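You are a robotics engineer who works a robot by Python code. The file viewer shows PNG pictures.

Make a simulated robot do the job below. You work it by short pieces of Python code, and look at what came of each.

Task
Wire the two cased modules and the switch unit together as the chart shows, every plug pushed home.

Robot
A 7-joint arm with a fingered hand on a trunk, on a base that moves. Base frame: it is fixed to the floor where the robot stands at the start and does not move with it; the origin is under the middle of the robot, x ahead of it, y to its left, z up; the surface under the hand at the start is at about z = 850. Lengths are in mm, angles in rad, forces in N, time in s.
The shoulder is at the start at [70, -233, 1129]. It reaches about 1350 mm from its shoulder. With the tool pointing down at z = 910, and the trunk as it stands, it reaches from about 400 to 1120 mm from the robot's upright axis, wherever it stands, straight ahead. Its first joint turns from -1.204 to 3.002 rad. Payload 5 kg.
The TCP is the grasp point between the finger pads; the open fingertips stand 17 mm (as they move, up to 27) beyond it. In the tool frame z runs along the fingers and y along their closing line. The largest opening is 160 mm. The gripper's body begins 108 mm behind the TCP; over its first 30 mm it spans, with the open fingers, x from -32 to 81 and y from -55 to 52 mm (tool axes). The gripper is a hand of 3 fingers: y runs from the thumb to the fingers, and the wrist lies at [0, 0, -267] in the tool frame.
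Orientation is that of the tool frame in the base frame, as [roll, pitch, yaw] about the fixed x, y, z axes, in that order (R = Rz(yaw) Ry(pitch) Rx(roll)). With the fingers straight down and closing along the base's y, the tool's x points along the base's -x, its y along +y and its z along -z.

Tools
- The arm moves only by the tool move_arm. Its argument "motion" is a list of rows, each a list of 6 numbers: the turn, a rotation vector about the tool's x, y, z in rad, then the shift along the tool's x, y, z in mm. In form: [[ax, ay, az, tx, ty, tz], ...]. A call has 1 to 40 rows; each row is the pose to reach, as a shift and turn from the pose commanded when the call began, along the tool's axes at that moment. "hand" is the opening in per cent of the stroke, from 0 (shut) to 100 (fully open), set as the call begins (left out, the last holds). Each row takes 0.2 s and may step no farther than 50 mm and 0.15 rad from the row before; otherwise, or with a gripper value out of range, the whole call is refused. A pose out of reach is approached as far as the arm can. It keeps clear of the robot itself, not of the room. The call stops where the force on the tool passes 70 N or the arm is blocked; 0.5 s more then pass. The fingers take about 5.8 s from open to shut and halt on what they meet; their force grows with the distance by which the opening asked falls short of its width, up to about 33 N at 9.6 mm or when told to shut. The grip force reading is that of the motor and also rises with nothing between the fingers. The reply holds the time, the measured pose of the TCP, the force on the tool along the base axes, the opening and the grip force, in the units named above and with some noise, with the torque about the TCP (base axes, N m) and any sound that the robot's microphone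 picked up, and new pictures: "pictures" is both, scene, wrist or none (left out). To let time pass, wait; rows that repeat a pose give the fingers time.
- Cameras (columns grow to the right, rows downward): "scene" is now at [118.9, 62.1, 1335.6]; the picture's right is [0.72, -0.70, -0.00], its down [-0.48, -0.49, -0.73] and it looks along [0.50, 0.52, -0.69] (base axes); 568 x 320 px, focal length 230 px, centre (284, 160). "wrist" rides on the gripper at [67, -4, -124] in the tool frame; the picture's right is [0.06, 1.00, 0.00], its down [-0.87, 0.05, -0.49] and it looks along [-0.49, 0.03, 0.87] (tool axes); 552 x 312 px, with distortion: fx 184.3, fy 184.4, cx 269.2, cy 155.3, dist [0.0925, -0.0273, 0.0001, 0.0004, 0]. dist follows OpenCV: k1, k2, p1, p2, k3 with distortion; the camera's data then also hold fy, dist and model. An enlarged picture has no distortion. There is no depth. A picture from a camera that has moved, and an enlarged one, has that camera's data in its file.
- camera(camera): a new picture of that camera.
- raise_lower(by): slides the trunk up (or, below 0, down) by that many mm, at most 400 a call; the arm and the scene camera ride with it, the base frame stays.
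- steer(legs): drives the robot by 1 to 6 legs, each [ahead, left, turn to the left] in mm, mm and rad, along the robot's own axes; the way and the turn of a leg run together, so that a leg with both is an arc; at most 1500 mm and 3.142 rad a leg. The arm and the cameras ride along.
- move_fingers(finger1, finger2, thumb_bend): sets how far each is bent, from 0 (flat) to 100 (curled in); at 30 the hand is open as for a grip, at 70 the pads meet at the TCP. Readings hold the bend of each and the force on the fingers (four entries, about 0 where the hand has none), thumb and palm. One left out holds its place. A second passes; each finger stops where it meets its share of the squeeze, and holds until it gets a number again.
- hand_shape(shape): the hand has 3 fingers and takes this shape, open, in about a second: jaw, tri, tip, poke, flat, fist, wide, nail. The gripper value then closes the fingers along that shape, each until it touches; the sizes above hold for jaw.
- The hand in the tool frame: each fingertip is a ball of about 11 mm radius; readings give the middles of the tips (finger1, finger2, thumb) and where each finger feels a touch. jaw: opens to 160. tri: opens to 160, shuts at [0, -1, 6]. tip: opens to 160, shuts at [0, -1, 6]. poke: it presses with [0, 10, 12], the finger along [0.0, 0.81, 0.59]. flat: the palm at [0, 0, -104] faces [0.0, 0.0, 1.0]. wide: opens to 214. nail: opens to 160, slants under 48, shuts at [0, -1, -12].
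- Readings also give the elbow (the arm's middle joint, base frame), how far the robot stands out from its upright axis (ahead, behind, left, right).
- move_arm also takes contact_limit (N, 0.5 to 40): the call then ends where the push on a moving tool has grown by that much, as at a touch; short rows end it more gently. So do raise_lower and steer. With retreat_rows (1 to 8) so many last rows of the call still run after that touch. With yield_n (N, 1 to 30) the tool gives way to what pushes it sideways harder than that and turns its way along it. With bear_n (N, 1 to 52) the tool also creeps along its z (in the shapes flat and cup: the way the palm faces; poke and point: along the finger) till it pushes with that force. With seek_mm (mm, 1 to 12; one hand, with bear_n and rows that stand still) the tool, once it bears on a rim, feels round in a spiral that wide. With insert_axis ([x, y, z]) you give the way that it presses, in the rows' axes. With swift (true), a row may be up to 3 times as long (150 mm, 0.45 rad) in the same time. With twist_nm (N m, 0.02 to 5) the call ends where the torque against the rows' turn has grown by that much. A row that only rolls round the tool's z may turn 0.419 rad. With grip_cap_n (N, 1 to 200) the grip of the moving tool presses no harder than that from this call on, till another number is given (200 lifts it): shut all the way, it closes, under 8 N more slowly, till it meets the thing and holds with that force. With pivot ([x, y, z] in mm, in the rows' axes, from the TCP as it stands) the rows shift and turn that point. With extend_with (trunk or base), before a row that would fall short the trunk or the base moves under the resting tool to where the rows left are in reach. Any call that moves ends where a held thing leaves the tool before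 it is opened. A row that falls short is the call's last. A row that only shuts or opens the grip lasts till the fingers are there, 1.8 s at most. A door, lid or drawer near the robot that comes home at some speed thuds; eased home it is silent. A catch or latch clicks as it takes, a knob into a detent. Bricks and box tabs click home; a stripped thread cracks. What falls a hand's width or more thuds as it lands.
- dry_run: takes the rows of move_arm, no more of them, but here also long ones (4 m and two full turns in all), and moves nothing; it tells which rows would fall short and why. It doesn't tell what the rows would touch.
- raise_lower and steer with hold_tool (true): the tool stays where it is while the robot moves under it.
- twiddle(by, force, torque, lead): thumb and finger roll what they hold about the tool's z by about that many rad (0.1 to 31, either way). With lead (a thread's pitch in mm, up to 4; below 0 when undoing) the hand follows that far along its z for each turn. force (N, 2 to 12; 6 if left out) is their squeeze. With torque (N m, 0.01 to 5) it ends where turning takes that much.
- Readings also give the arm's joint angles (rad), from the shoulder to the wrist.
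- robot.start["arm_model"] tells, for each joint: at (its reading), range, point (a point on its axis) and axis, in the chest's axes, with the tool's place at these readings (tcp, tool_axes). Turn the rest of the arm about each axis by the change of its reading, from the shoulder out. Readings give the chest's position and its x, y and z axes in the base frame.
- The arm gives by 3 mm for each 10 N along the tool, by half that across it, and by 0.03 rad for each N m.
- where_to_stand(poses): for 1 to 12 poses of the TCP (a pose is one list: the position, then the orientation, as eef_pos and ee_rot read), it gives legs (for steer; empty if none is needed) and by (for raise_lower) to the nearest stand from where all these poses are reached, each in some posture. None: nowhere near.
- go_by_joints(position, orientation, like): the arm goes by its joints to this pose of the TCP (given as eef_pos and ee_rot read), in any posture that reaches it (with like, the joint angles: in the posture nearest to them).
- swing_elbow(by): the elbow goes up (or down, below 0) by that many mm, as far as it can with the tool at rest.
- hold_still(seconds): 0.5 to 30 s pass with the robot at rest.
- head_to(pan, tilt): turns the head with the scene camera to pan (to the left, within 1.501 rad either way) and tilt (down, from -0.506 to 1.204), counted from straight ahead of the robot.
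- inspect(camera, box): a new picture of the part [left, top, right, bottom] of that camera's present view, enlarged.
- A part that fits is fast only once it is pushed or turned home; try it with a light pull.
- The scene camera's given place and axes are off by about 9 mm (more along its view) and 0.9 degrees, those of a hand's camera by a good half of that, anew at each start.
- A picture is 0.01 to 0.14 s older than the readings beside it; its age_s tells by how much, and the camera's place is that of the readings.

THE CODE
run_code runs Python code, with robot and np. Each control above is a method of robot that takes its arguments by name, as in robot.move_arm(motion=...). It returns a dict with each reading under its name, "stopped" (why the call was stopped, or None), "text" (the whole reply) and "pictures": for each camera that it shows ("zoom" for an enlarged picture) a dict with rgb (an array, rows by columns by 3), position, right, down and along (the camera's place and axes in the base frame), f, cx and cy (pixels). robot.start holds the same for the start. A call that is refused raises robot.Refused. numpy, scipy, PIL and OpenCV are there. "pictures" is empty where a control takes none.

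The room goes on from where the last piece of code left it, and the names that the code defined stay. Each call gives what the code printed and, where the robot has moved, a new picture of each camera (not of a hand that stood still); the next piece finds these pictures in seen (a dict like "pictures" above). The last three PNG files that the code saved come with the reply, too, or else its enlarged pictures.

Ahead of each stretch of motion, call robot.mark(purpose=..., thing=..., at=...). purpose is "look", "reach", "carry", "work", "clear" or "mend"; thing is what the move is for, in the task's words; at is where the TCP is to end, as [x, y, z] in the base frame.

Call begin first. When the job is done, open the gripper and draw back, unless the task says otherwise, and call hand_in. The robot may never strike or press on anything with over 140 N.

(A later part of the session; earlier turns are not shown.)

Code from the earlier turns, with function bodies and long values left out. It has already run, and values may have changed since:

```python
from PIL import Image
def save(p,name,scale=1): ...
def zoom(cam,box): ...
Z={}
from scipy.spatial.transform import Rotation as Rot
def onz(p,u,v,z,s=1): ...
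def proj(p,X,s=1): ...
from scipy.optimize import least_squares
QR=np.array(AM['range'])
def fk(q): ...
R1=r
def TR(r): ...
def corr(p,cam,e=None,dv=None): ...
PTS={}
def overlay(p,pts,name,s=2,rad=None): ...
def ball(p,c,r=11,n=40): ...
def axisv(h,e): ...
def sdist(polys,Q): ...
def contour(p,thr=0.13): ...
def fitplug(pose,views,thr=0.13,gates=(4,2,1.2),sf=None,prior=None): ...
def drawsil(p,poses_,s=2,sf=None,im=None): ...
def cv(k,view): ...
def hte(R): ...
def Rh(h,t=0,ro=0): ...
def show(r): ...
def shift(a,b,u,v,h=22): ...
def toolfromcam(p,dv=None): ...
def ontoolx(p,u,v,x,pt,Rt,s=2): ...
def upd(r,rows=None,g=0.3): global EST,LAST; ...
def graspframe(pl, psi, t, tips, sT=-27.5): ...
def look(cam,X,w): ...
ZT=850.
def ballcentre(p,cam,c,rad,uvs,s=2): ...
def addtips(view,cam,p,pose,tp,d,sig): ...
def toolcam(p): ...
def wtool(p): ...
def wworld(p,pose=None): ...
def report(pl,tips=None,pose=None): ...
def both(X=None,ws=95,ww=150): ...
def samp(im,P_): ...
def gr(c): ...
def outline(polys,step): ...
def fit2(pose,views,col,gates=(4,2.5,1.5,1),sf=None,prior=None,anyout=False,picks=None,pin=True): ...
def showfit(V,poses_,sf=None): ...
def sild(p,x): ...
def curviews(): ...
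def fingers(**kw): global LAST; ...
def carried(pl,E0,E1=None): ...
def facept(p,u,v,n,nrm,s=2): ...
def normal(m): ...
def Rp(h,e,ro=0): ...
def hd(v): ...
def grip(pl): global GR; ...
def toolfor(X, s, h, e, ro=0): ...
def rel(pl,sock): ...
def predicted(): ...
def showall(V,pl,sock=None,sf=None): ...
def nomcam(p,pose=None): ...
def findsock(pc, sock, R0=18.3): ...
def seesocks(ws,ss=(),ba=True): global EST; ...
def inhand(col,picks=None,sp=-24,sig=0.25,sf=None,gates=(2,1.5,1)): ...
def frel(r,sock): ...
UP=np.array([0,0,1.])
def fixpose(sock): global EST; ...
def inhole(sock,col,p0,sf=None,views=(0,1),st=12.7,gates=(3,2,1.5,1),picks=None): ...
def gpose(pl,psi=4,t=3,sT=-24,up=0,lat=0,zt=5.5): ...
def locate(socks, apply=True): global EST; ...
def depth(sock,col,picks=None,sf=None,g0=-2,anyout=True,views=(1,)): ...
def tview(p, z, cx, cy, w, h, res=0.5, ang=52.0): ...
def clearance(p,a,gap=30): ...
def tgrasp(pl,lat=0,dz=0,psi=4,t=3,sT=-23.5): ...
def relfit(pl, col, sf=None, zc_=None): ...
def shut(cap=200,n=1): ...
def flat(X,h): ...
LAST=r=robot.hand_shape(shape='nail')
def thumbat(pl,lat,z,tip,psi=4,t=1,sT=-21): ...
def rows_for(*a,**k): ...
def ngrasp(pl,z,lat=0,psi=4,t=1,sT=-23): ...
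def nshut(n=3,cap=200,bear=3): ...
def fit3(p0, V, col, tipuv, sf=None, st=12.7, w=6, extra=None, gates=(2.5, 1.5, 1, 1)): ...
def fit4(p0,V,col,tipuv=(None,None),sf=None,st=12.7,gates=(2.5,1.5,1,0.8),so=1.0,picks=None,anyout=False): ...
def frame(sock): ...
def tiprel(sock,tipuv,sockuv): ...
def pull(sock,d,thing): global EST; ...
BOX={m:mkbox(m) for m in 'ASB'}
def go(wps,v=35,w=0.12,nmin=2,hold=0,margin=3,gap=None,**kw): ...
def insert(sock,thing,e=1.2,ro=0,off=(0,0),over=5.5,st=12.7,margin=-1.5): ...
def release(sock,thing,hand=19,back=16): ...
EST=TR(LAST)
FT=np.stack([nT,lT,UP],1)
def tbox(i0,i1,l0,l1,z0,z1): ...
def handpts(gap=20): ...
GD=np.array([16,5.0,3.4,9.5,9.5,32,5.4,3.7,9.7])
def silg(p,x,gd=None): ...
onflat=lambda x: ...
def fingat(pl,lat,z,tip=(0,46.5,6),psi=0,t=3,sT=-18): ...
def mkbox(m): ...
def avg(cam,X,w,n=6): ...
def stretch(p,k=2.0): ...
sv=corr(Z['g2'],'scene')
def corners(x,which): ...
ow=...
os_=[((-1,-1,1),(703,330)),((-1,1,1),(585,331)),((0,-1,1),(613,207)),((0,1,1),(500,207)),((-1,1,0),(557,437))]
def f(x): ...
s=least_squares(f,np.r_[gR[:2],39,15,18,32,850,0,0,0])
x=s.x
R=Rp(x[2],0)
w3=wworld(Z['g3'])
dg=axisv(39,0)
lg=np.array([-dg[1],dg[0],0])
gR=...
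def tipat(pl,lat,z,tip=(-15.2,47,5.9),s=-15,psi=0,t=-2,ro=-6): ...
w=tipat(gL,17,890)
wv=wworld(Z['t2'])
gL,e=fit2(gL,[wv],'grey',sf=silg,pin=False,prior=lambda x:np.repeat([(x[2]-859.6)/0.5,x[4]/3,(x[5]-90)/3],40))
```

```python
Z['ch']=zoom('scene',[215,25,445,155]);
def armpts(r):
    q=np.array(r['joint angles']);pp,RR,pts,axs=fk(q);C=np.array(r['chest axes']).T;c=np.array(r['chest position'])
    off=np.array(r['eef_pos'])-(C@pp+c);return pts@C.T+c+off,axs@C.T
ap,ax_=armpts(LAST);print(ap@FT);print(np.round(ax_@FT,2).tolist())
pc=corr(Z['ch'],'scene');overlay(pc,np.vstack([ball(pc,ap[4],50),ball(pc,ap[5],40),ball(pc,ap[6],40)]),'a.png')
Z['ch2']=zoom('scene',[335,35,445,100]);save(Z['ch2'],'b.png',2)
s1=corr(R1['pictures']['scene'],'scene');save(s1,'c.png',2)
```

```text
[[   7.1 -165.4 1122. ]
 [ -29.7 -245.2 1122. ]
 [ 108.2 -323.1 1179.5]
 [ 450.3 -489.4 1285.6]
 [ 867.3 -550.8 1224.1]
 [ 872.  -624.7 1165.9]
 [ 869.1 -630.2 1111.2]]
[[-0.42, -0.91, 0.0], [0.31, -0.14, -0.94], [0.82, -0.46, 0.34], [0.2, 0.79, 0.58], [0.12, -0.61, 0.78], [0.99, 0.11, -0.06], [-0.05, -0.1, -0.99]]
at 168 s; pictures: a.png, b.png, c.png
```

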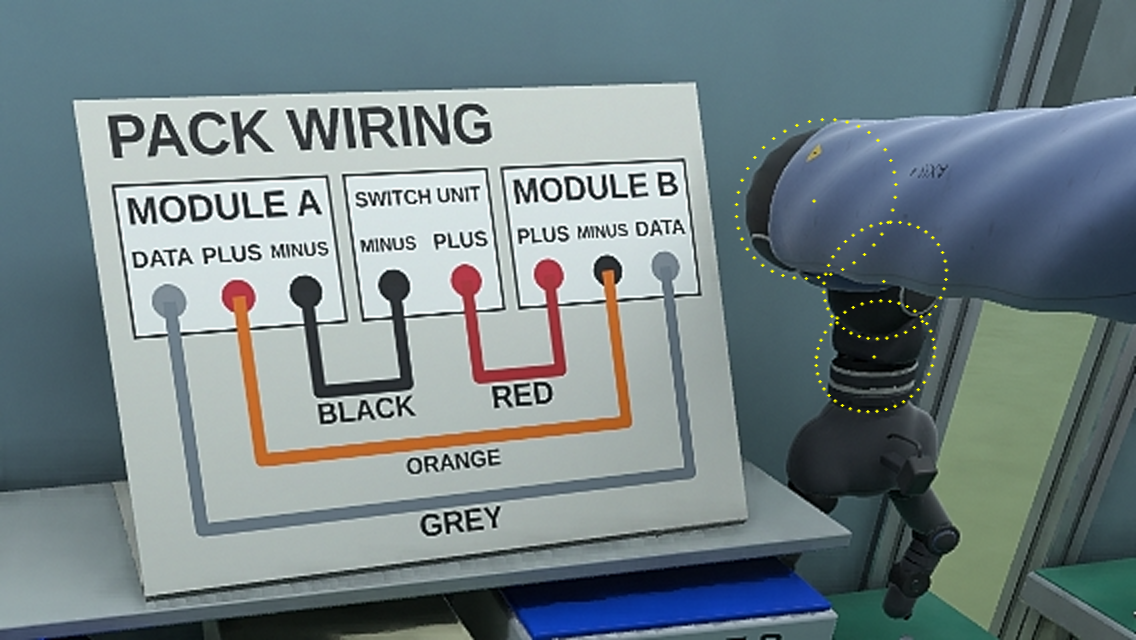

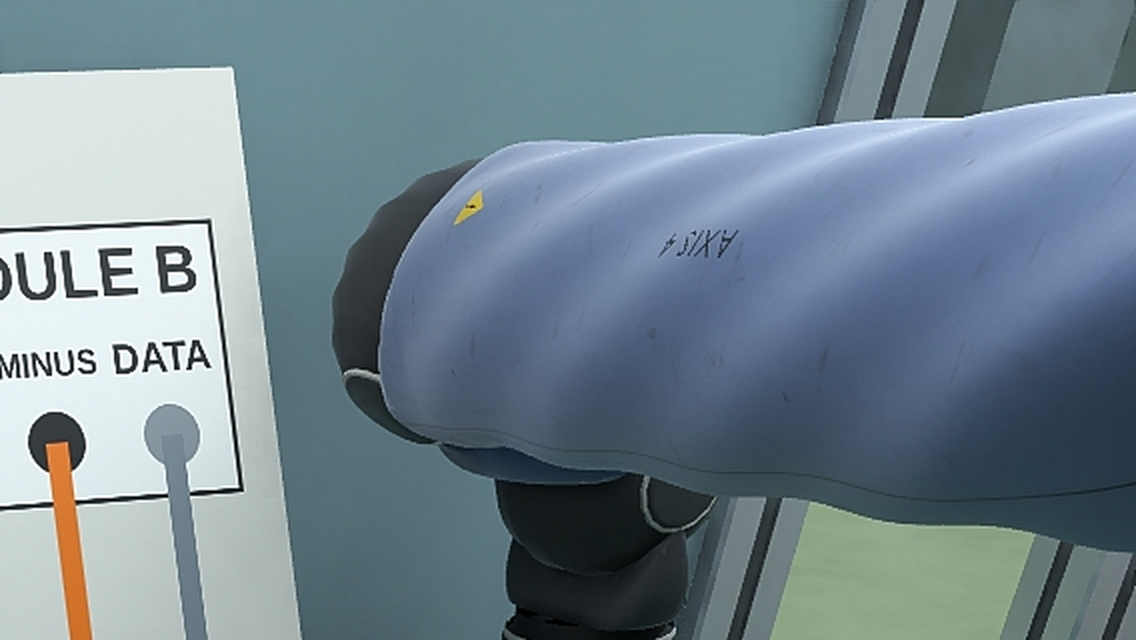

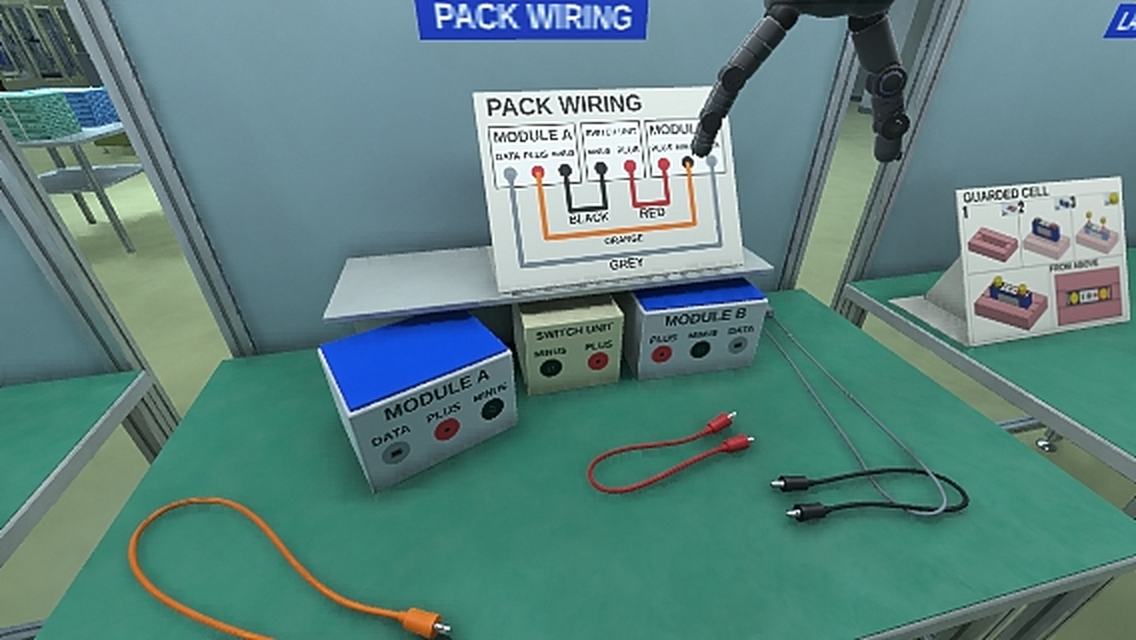

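```python
for nm,a,b in [('left',(146,599),(499,292)),('right',(747,523),(744,267))]:
    A_=onz(pc,*a,1027,2);B_=onz(s1,*b,1027,2);print(nm,A_@FT,B_@FT,(A_-B_)@FT)
def armfor(p,a):
    C=np.array(LAST['chest axes']).T;c=np.array(LAST['chest position']);q=np.array(LAST['joint angles'])
    pp,RR,_,_=fk(q);off=np.array(LAST['eef_pos'])-(C@pp+c);Rerr=RR.T@C.T@TR(LAST)[1]
    P_=C.T@(p-off-c);R_=C.T@Rh(*a)@Rerr.T
    for k in range(40):
        pp,RR,pts,axs=fk(q);e=np.r_[(P_-pp)/500,Rot.from_matrix(R_@RR.T).as_rotvec()];J=np.vstack([np.cross(axs,pp-pts).T/500,axs.T])
        dq=J.T@np.linalg.solve(J@J.T+1e-4*np.eye(6),e);q=np.clip(q+dq*min(1,0.1/max(np.abs(dq).max(),1e-9)),QR[:,0],QR[:,1])
    return (fk(q)[2]@C.T+c+off),q
gF=gL.copy();gF[:3]+=17.3*np.array([np.sin(np.radians(gL[3])),-np.cos(np.radians(gL[3])),0])
for nm,w in [('press',tipat(gL,-5,882)),('press ro-3',tipat(gL,-5,882,ro=-3)),('grasp',ngrasp(gF,850,t=6)),('hover',ngrasp(gF,880,t=6)),('grasp unflipped',ngrasp(gL,850,t=6))]:
    ap,q=armfor(*w);print(nm,ap[4]@FT,np.round(q,2).tolist(),clearance(*w,gap=72 if 'press' in nm else 30))
w=tipat(gL,-5,882,ro=-4);th=w[0]+Rh(*w[1])@[0,-48.3,5.3];print('thumb vs right plug',(th-gR[:3])@Rp(gR[3],0))
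```

```text
left [ 771.3  -73.  1027. ] [ 775.9  -88.7 1027. ] [-4.6 15.7  0. ]
right [ 786.4 -494.1 1027. ] [ 769.8 -507.6 1027. ] [16.6 13.4  0. ]
press [ 868.2 -569.1 1214.4] [1.9, 0.08, -2.53, 0.65, -1.31, 0.84, 0.25] {'B': (np.float64(55.5), [15.0, 63.0, -52.0]), 'shelf': (np.float64(45.8), [15.0, 32.0, -147.0]), 'wall': (np.float64(26.2), [-50.0, 10.0, -190.0])}
press ro-3 [ 866.2 -583.3 1213.2] [1.89, 0.08, -2.53, 0.63, -1.31, 0.89, 0.23] {'B': (np.float64(58.5), [15.0, 63.0, -52.0]), 'shelf': (np.float64(53.6), [15.0, 32.0, -147.0]), 'wall': (np.float64(28.1), [-50.0, 10.0, -190.0])}
grasp [ 818.5 -582.5 1191.1] [1.91, 0.26, -2.28, 0.94, -1.13, 0.58, 0.41] {'B': (np.float64(24.6), [15.0, 66.0, -62.0]), 'shelf': (np.float64(28.7), [15.0, 32.0, -147.0]), 'wall': (np.float64(39.3), [-50.0, 10.0, -150.0])}
hover [ 818.8 -580.1 1219.6] [1.94, 0.25, -2.29, 0.93, -1.15, 0.61, 0.39] {'B': (np.float64(24.6), [15.0, 66.0, -62.0]), 'shelf': (np.float64(24.6), [15.0, 32.0, -147.0]), 'wall': (np.float64(39.3), [-50.0, 10.0, -150.0])}
grasp unflipped [ 820.6 -566.7 1191.7] [1.91, 0.25, -2.27, 0.96, -1.13, 0.56, 0.43] {'B': (np.float64(7.4), [15.0, 66.0, -62.0]), 'shelf': (np.float64(13.8), [15.0, 32.0, -147.0]), 'chart': (np.float64(51.7), [0.0, 0.0, -267.0]), 'wall': (np.float64(36.2), [-50.0, 10.0, -150.0])}
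thumb vs right plug [ 3.1 -1.5 30.2]
at 168 s; pictures: none, as the robot has not moved
```

```python
BOX['chart']=tbox(768,962,-497,-25,1027,1310)
robot.mark(purpose='work',thing='roll the grey plug onto its broad side',at=tipat(gL,-24,879,ro=-5)[0].tolist())
r=go([tipat(gL,-2,888,ro=-5),tipat(gL,-5,885,ro=-5),tipat(gL,-5,881.3,ro=-5)],v=5,gap=72,contact_limit=5)
def tipin(pl,i=1):
    p,R=TR(LAST);M=Rp(pl[3],0);print('tip',(p+R@LAST['fingertips'][i]-pl[:3])@M,'est',(EST[0]+EST[1]@LAST['fingertips'][i]-pl[:3])@M,'touch',LAST.get('touch'))
tipin(gL)
Z['t2']=zoom('wrist',[220,90,440,215]);save(stretch(Z['t2'],1.6),'a.png',2)
```

```text
least clearance (24.8, 'wall', 0, [-50.0, 10.0, -190.0])
time_s: 169.8 | eef_pos: [1054.6, 272.7, 891.1] | force: [-0.2, -0.7, 0.9] | ft_torque: [0.02, 0.0, -0.01] | finger_gap: 71.9 | grasp_force: 0.0 | bend: [52.0, 52.0, 52.0] | finger forces: [0.1, 0.7, 0.0, 0.0, 0.0, 0.0] | fingertips: [[14.5, 47.3, 5.9], [-15.3, 47.0, 5.8], [-0.6, -48.2, 5.3]] | touch: [-, [-21.0, 47.2, 19.2], -] | joint angles: [1.892, 0.073, -2.541, 0.635, -1.314, 0.857, 0.243] | joints allow a turn about the tool's z of: [2.793, -3.142] | hte [42.4 -2.2 -5.2] | stopped None
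tip [-14.4  -5.7  20.9] est [-14.8  -5.2  21.5] touch [None, [-21.0, 47.2, 19.2], None]
at 170 s; pictures: scene, wrist, a.png
```

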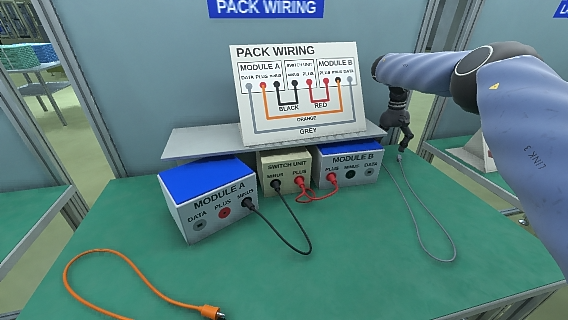

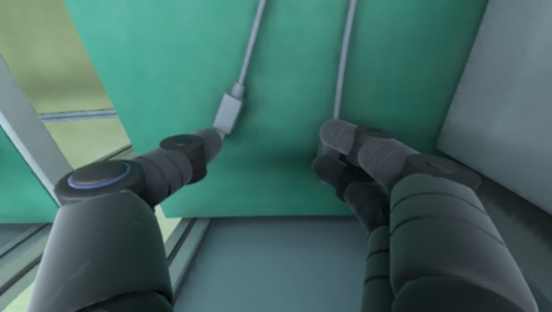

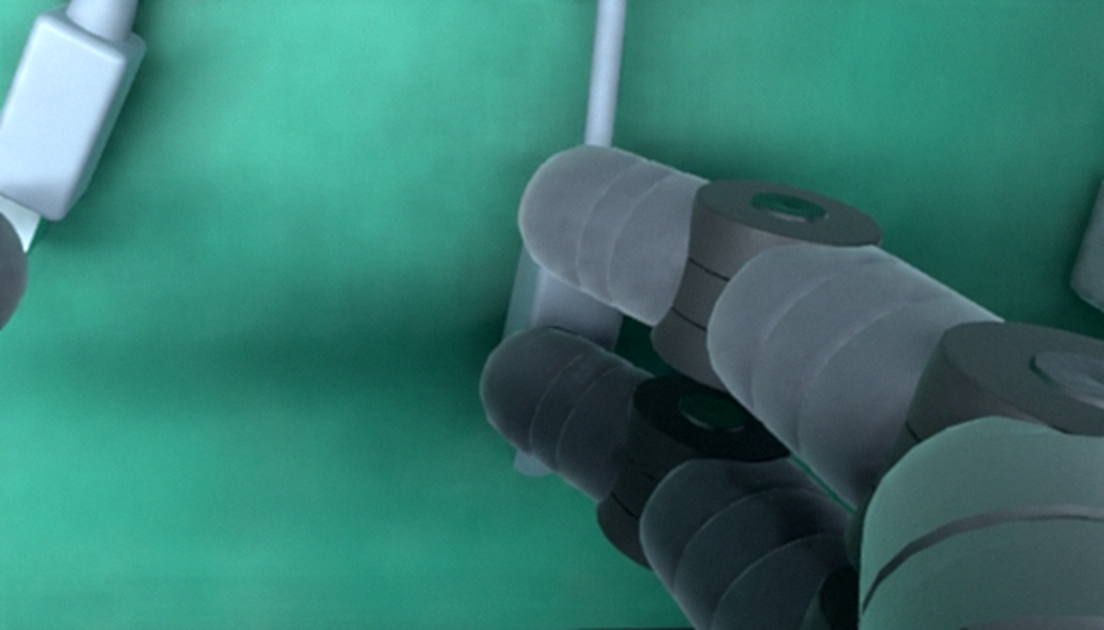

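```python
dg=axisv(gL[3],0);lg=np.array([-dg[1],dg[0],0]);a=hte(EST[1]);c=EST[0].copy()
r=go([(c+l_*lg+z_*UP,a) for l_,z_ in[(-5,-0.9),(-10,-2.4),(-14.3,-5),(-17,-7.3),(-23,-5),(-28,3)]],v=4,gap=72,contact_limit=7)
Z['t2']=zoom('wrist',[250,90,470,215]);save(stretch(Z['t2'],1.6),'a.png',2)
Z['t1']=look('scene',gL[:3]-15*dg-25*lg,60);save(stretch(Z['t1'],1.5),'b.png',2)
```

```text
least clearance (26.8, 'wall', 0, [-50.0, 10.0, -190.0])
time_s: 172.8 | eef_pos: [1072.5, 251.4, 895.4] | force: [0.0, 0.5, -0.1] | ft_torque: [-0.01, -0.02, 0.04] | finger_gap: 71.9 | grasp_force: 0.0 | bend: [52.0, 52.0, 52.0] | finger forces: [0.1, 0.0, 0.0, 0.1, 0.0, 0.0] | fingertips: [[14.5, 47.3, 5.9], [-15.3, 47.0, 5.8], [-0.6, -48.2, 5.3]] | joint angles: [1.836, 0.059, -2.531, 0.475, -1.424, 0.864, 0.079] | joints allow a turn about the tool's z of: [2.967, -3.142] | hte [42.4 -2.1 -5. ] | stopped None
at 173 s; pictures: scene, wrist, a.png, b.png
```

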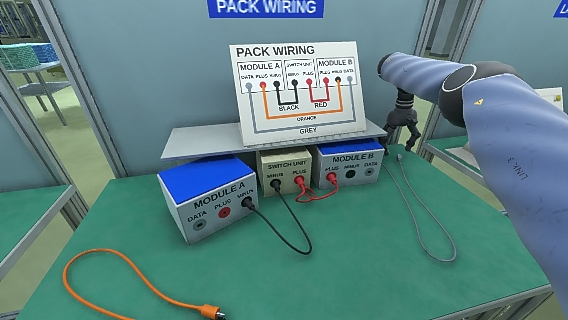

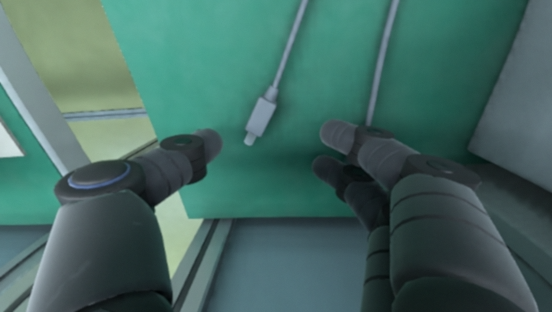

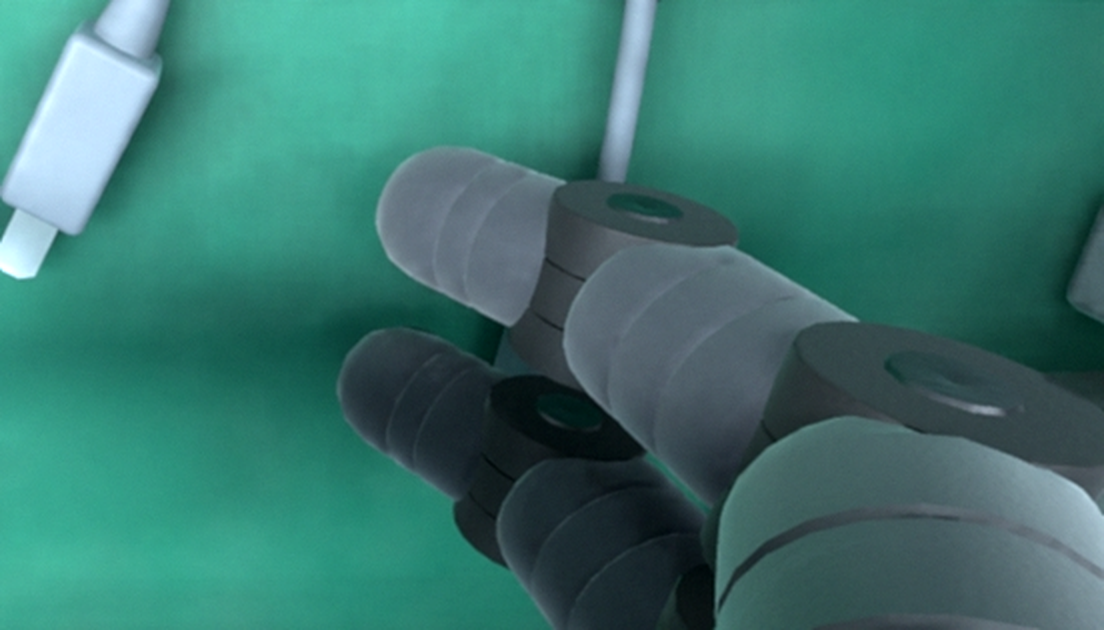

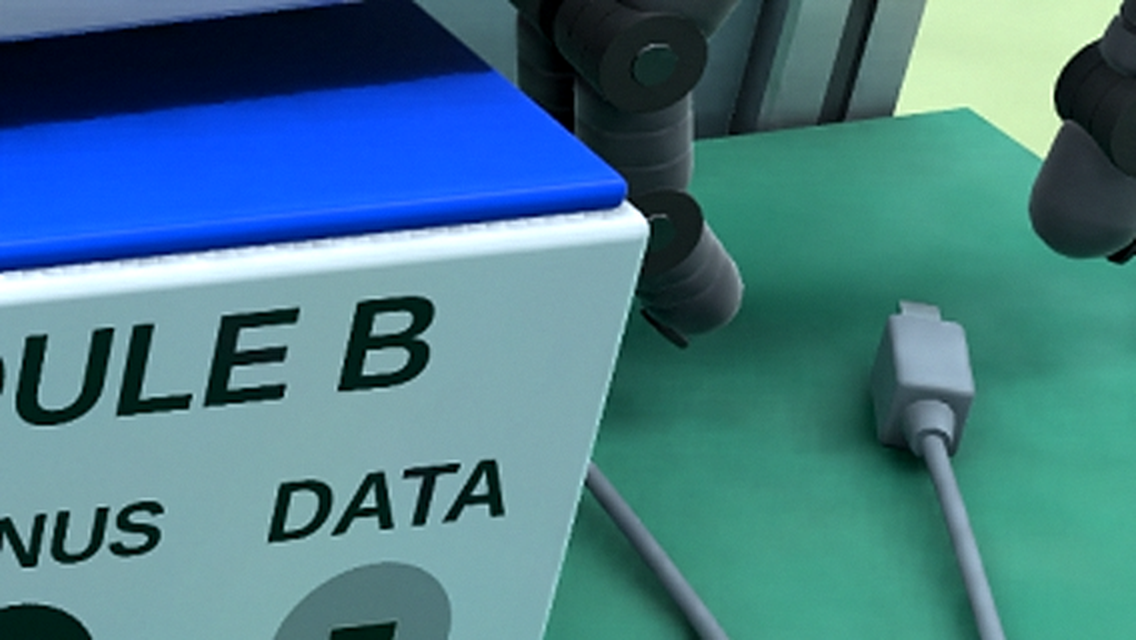

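```python
import inspect as _i
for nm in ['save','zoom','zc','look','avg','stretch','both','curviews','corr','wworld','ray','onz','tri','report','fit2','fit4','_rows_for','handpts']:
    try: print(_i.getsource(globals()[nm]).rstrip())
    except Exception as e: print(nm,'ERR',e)
ps=robot.camera(camera='scene')['pictures']['scene'];pw=robot.camera(camera='wrist')['pictures']['wrist']
save(ps,'a.png',2);save(pw,'b.png',2)
pz=look('wrist',np.array(gL[:3])-15*axisv(gL[3],0),170);save(pz,'c.png',2)
```

```text
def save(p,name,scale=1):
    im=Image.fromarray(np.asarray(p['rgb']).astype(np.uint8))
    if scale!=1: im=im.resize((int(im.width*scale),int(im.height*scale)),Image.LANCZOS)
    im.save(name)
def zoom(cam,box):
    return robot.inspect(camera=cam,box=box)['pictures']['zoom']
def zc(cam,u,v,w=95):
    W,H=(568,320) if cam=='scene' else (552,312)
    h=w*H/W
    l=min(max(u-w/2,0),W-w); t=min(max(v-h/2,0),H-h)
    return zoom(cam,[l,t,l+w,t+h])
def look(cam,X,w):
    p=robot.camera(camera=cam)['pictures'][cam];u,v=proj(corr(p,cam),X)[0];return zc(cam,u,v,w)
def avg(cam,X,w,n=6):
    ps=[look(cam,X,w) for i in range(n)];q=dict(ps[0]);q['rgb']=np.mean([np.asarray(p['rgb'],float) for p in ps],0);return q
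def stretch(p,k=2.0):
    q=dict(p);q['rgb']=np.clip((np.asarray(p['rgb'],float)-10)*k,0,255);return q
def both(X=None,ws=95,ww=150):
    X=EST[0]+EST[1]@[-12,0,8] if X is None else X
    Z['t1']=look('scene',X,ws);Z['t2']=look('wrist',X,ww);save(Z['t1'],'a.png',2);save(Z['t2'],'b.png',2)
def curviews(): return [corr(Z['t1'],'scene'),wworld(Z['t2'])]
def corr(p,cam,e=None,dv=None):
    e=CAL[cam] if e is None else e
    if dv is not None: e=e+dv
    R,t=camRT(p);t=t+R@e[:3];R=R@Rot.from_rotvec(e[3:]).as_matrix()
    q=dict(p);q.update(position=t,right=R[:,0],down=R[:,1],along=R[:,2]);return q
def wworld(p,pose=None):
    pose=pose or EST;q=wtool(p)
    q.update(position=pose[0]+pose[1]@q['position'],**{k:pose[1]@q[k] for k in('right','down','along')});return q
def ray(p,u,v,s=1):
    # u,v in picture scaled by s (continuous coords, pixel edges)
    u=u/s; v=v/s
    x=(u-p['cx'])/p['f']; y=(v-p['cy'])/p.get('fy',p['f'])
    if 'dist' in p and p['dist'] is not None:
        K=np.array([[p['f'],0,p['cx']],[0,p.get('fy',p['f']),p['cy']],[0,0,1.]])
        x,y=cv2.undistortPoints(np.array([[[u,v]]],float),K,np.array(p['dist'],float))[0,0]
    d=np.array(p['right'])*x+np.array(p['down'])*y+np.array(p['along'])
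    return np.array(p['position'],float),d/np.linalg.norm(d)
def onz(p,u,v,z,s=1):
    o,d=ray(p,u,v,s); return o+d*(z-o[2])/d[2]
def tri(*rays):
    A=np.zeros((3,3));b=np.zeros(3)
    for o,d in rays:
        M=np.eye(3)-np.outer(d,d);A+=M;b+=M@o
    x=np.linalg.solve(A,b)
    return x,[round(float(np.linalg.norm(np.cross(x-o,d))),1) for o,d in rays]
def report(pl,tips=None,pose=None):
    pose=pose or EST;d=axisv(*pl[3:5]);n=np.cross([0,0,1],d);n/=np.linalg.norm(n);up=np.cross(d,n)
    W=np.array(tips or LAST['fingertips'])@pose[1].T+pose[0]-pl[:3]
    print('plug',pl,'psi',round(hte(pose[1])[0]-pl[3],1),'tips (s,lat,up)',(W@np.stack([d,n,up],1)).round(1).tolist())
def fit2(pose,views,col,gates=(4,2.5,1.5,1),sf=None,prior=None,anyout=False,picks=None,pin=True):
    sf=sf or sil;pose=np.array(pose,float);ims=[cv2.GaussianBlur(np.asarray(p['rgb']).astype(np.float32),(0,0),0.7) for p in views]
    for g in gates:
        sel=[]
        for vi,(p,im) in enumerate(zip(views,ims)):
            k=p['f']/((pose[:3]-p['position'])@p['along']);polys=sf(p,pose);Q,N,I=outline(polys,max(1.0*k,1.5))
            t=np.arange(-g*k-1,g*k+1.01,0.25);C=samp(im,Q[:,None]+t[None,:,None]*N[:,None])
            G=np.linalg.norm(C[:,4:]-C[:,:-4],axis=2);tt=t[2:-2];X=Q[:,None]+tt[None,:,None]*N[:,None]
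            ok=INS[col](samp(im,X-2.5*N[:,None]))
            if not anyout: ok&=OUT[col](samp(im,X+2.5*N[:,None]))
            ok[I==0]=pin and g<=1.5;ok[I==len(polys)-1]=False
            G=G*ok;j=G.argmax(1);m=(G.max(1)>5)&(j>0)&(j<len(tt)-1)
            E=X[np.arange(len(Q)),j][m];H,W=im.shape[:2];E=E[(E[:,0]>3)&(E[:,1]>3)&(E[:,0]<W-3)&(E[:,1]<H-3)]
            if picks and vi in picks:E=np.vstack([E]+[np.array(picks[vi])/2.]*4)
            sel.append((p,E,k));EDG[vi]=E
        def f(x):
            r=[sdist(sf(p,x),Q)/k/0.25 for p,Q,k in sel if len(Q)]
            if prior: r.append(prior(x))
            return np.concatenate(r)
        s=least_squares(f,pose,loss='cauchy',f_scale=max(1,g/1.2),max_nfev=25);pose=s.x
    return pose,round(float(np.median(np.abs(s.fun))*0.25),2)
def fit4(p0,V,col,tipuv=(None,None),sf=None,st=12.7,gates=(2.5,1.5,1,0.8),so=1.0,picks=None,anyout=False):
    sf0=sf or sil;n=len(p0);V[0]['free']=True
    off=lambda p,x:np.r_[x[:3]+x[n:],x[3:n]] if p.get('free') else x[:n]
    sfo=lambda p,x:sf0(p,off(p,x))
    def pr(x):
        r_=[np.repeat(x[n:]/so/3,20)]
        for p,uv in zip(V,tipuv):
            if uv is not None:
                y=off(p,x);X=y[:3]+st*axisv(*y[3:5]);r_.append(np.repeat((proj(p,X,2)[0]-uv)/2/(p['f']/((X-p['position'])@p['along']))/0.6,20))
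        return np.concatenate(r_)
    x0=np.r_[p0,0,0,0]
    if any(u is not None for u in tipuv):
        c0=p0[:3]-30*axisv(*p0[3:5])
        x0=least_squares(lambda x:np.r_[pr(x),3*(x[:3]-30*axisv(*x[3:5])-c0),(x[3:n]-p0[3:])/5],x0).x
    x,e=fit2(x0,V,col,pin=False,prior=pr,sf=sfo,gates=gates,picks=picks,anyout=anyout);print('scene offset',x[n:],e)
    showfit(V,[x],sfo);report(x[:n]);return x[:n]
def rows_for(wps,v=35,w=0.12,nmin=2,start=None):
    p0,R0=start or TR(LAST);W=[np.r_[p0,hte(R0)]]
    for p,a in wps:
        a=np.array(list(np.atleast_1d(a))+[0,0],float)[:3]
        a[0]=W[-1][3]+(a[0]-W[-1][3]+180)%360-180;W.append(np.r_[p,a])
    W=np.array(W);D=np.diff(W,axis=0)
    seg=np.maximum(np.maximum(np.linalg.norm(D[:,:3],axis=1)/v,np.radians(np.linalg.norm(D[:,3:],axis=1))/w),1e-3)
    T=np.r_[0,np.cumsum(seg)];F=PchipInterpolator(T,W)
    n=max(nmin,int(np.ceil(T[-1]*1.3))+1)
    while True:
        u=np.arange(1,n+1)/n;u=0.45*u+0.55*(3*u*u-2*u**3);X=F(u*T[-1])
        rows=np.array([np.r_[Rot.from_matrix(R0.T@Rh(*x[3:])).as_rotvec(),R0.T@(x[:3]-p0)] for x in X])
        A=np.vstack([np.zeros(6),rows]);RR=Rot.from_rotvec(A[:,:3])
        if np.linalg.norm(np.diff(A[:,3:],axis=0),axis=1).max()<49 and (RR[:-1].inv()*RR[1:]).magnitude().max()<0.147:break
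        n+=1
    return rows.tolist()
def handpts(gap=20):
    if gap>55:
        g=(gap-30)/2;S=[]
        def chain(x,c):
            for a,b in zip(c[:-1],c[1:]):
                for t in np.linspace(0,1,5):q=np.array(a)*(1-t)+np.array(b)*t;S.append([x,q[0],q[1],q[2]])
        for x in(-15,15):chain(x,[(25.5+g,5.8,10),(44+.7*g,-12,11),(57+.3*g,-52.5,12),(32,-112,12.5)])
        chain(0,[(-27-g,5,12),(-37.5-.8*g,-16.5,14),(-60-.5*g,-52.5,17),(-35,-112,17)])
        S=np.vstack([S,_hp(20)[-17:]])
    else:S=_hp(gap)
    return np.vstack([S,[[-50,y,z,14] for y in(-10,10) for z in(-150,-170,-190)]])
at 173 s; pictures: a.png, b.png, c.png
```

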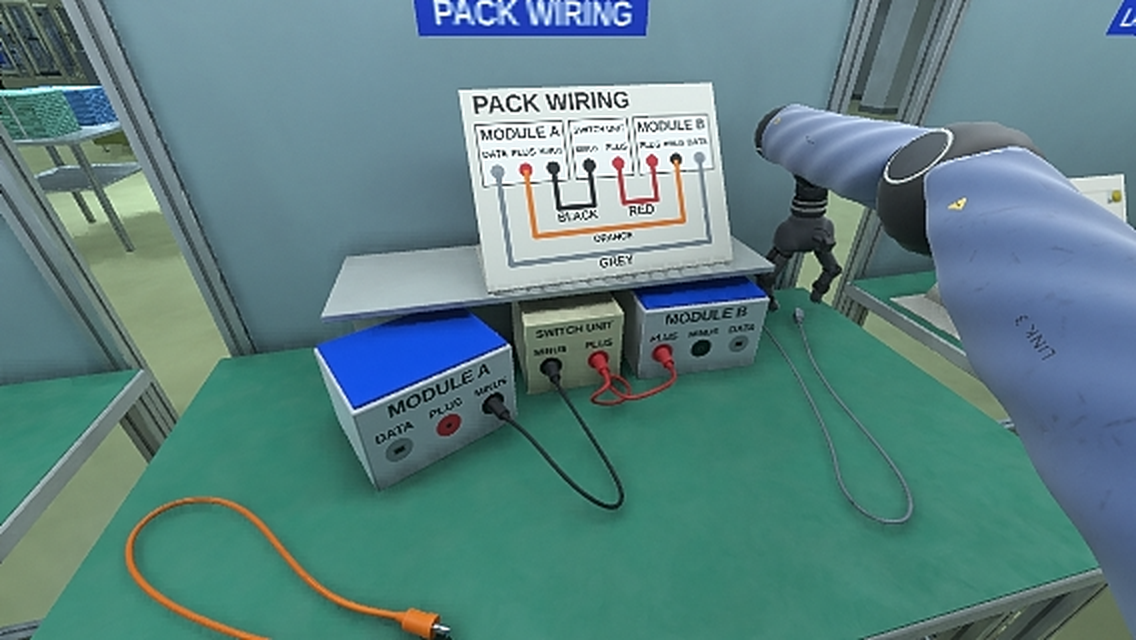

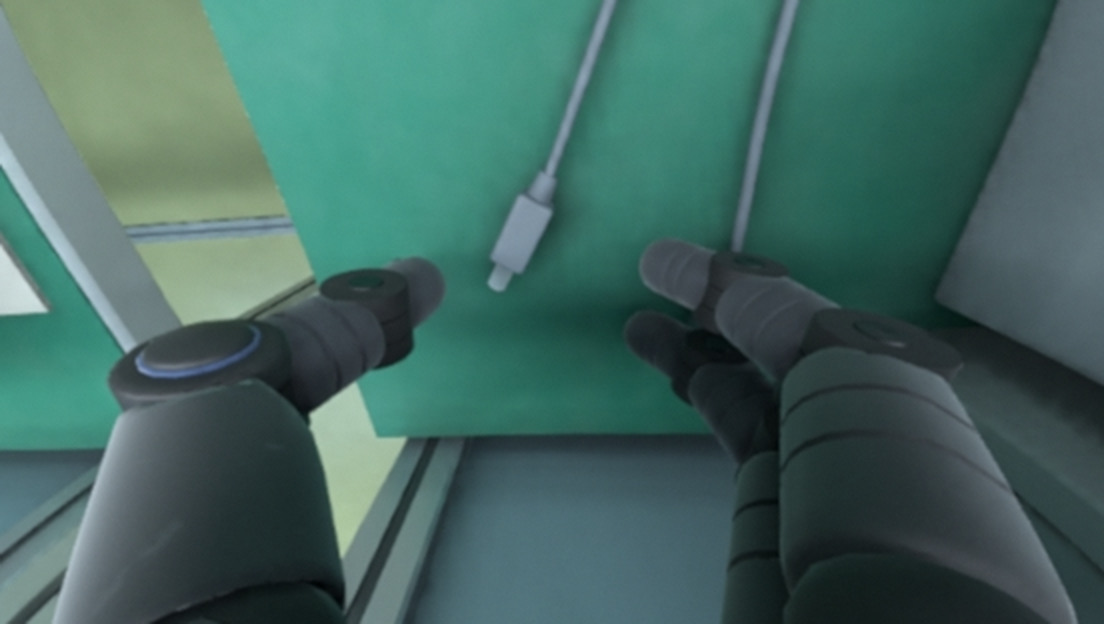

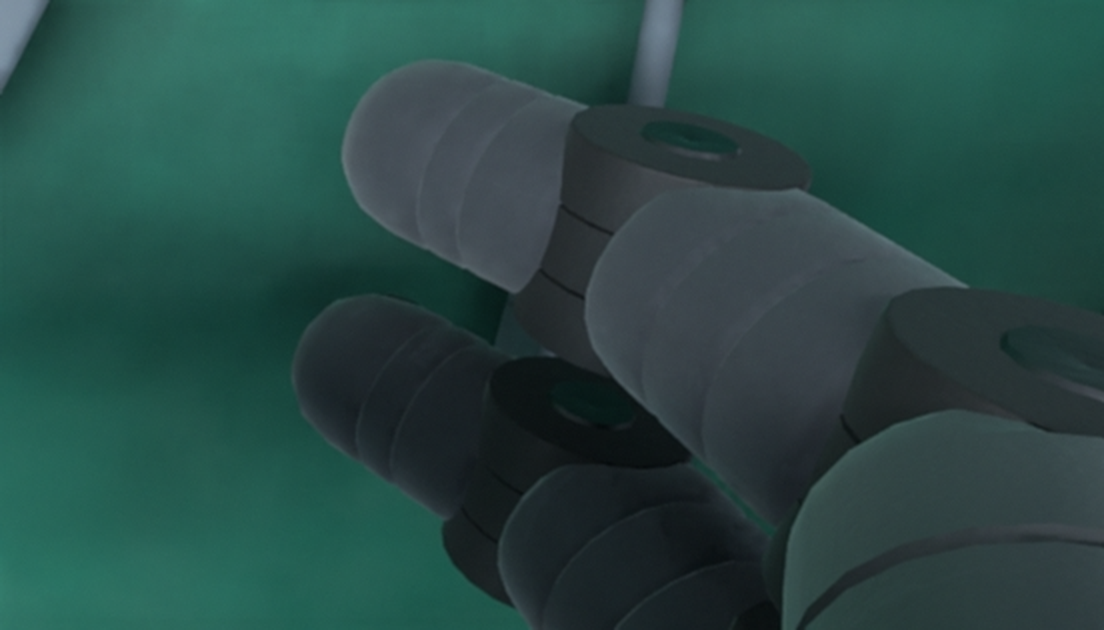

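```python
X=np.array(gL[:3])-15*axisv(gL[3],0)
pz=stretch(avg('wrist',X,95,6),2.0);V=wworld(pz)
d=axisv(gL[3],0);l=np.array([-d[1],d[0],0])
gF=np.r_[gL[:3]-17.3*l-1.7*UP,gL[3],0,0]
im=drawsil(V,[np.array(gL)],sf=silg);Image.fromarray(im).save('a.png')
im=drawsil(V,[gF],sf=silg);Image.fromarray(im).save('b.png')
save(pz,'c.png',2);print(gL,gR)
```

```text
[1041.2  330.9  859.6   42.5    0.1   89.7] [1083.2  237.3  859.6   19.3    0.4   91.5]
at 173 s; pictures: a.png, b.png, c.png
```

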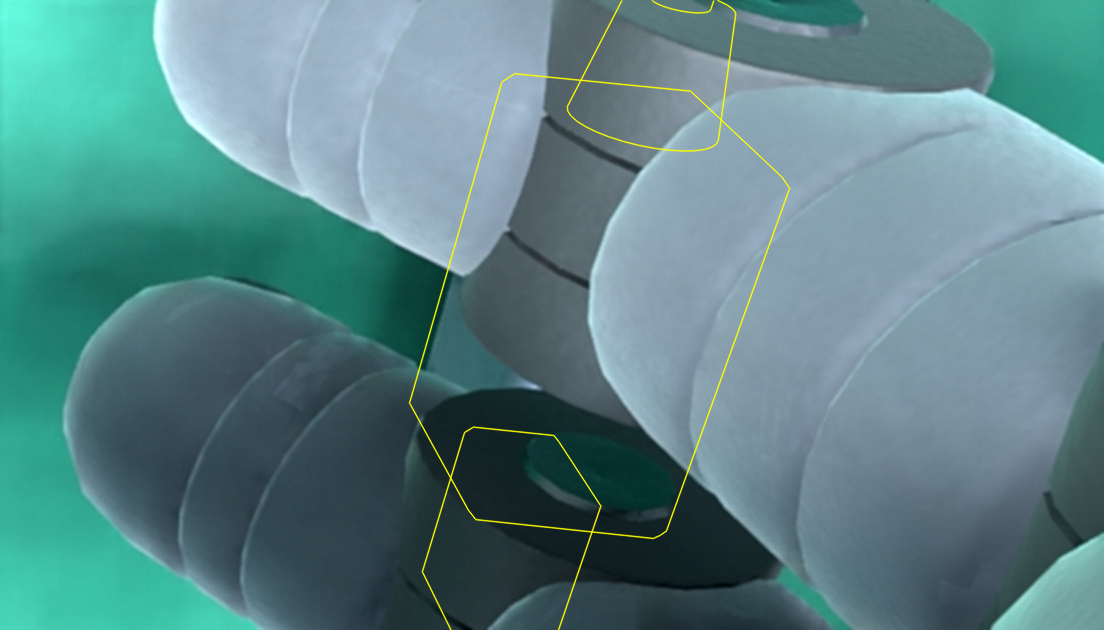

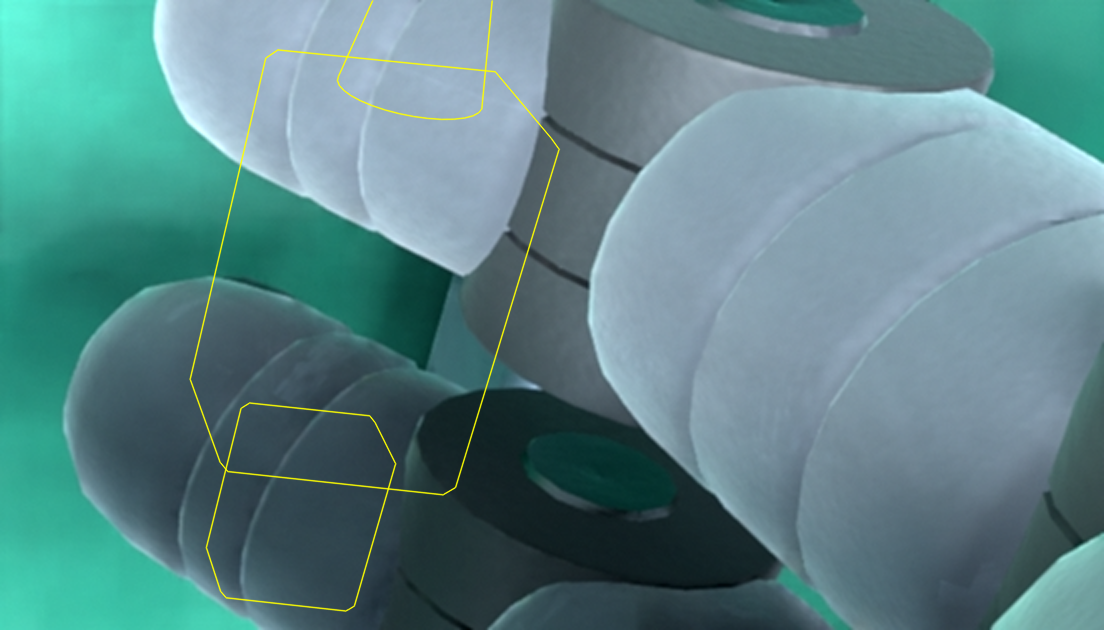

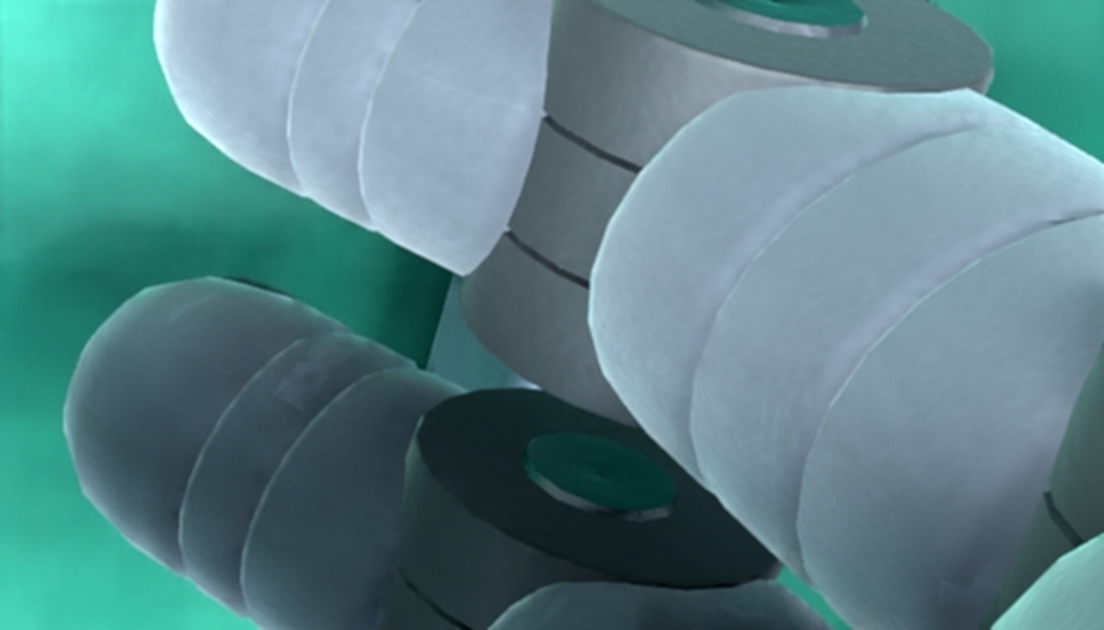

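```python
tipin(gL,0);tipin(gL,1)
w=tipat(gL,25,888,ro=-2,t=0)
print(w,armfor(*w)[0][4]@FT,clearance(*w,gap=72))
robot.mark(purpose='reach',thing='left grey plug',at=w[0].tolist())
r=go([w],v=14,gap=72,contact_limit=4)
X=np.array(gL[:3])-15*axisv(gL[3],0)
Z['t2']=look('wrist',X,120);save(Z['t2'],'b.png',2)
im=drawsil(wworld(Z['t2']),[np.array(gL)],sf=silg);Image.fromarray(im).save('a.png')
```

```text
tip [-45.4 -33.1  26.3] est [-44.8 -33.   25.7] touch None
tip [-15.6 -33.5  25.3] est [-15.  -33.3  24.8] touch None
(array([1033.6,  294.4,  895.5]), array([42.5, -0. , -2. ])) [ 860.8 -572.2 1234.8] {'B': (np.float64(29.5), [15.0, 63.0, -52.0]), 'shelf': (np.float64(25.9), [15.0, 32.0, -124.0]), 'wall': (np.float64(30.2), [-50.0, 10.0, -190.0])}
least clearance (25.9, 'shelf', 6, [15.0, 32.0, -124.0])
time_s: 175.6 | eef_pos: [1033.8, 293.8, 895.9] | force: [0.1, 0.4, -0.1] | ft_torque: [0.0, -0.05, 0.0] | finger_gap: 71.9 | grasp_force: 0.0 | bend: [52.0, 52.0, 52.0] | finger forces: [0.1, 0.0, 0.1, 0.1, 0.0, 0.0] | fingertips: [[14.5, 47.3, 5.9], [-15.3, 47.0, 5.8], [-0.6, -48.2, 5.3]] | joint angles: [1.915, 0.14, -2.374, 0.742, -1.312, 0.74, 0.305] | joints allow a turn about the tool's z of: [2.793, -3.491] | hte [42.5 -0.2 -2. ] | stopped None
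at 176 s; pictures: scene, wrist, b.png, a.png
```

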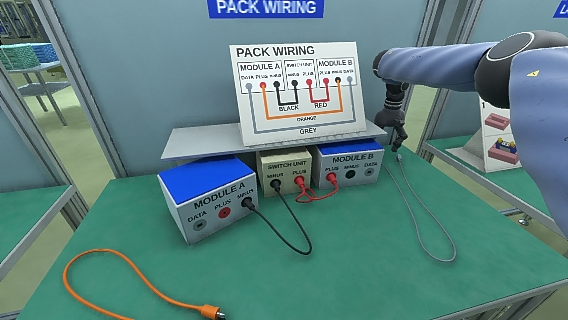

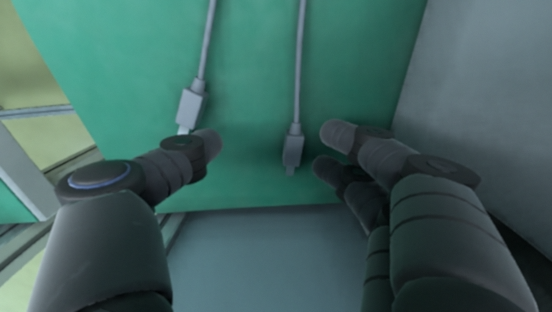

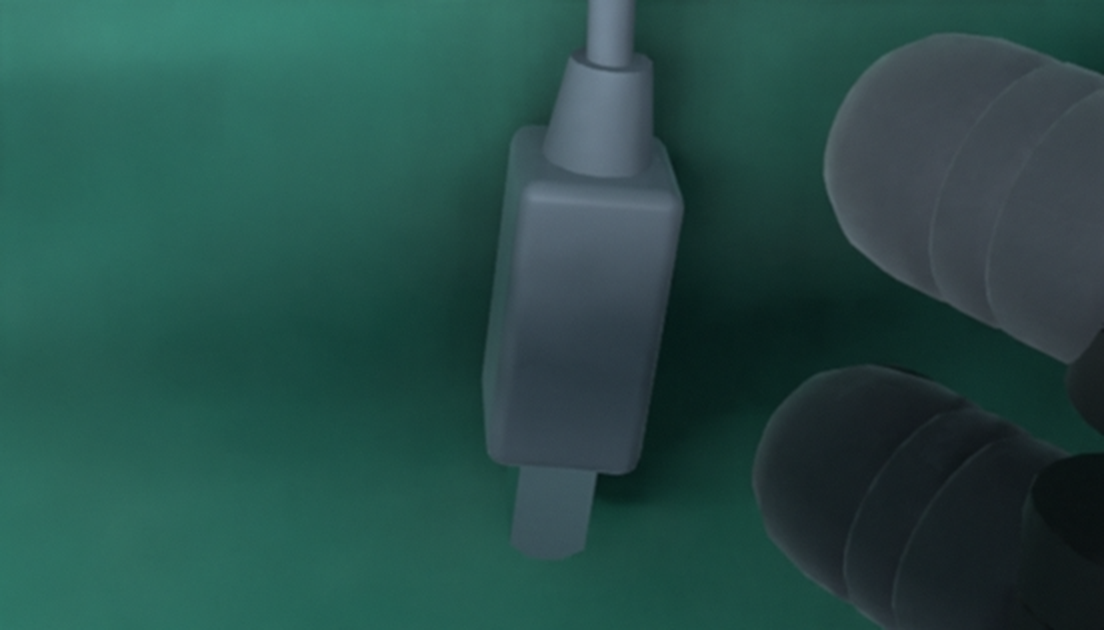

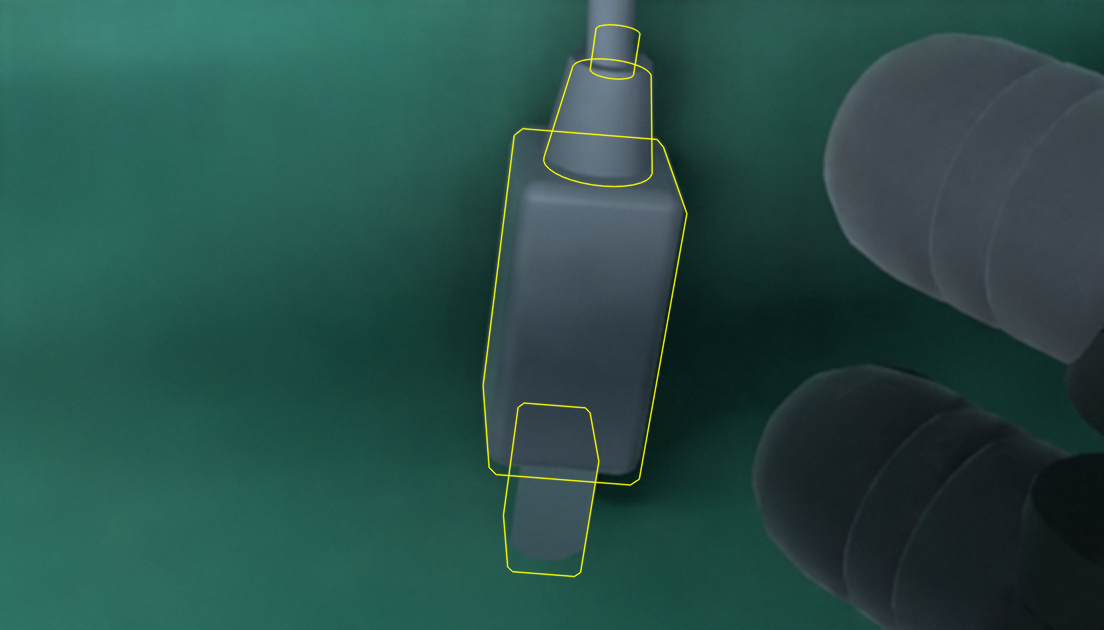

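```python
gL=relfit(np.array(gL),'grey',sf=silg,zc_=859.6)
def strokepts(ths,push=1.5,d0=15.,d1=14.):
    out=[]
    for th in ths:
        t=np.radians(th);d=d0+(d1-d0)*min(th/30,1)
        c=np.array([-1.5+1.5*t,1.5]);n=np.array([-np.cos(t),np.sin(t)]);tt=np.array([np.sin(t),np.cos(t)])
        b=c+25.1*n+(d-1.5)*tt
        out.append((-(b[0]+7.8+push),ZT+b[1]))
    return out
kw=dict(s=-17,ro=-2,t=0)
pts=[(23,868),(20,865.3)]+strokepts([0,10,20,30])
print(np.round(pts,1))
W=[tipat(gL,a,b,**kw) for a,b in pts]
robot.mark(purpose='work',thing='roll the left grey plug onto its broad side',at=W[-1][0].tolist())
r=go(W,v=4,gap=72,contact_limit=5)
tipin(gL,1)
X=np.array(gL[:3])-15*axisv(gL[3],0)
Z['t2']=stretch(look('wrist',X,120),1.6);save(Z['t2'],'b.png',2)
```

```text
plug [1040.5  329.9  859.7   42.5    0.3   90.1] psi 0.0 tips (s,lat,up) [[-43.5, 25.4, 28.7], [-13.7, 25.1, 28.6], [-28.4, -70.0, 32.5]]
[[ 23.  868. ]
 [ 20.  865.3]
 [ 17.3 865. ]
 [ 14.4 868.8]
 [ 10.9 872.1]
 [  6.9 874.9]]
least clearance (25.4, 'shelf', 3, [15.0, 32.0, -147.0])
time_s: 178.8 | eef_pos: [1042.3, 279.5, 880.7] | force: [-0.5, -0.5, 0.3] | ft_torque: [0.02, 0.0, -0.03] | finger_gap: 71.9 | grasp_force: 0.2 | bend: [52.0, 52.0, 52.0] | finger forces: [0.0, 0.1, 0.0, 0.0, 0.1, 0.0] | fingertips: [[14.5, 47.3, 5.9], [-15.3, 47.0, 5.8], [-0.6, -48.2, 5.3]] | joint angles: [1.901, 0.164, -2.367, 0.749, -1.3, 0.719, 0.298] | joints allow a turn about the tool's z of: [2.793, -3.491] | hte [42.5 -0.  -1.9] | stopped None
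tip [-17.5   8.4  13.7] est [-17.1   7.4  14.8] touch None
at 179 s; pictures: scene, wrist, b.png
```

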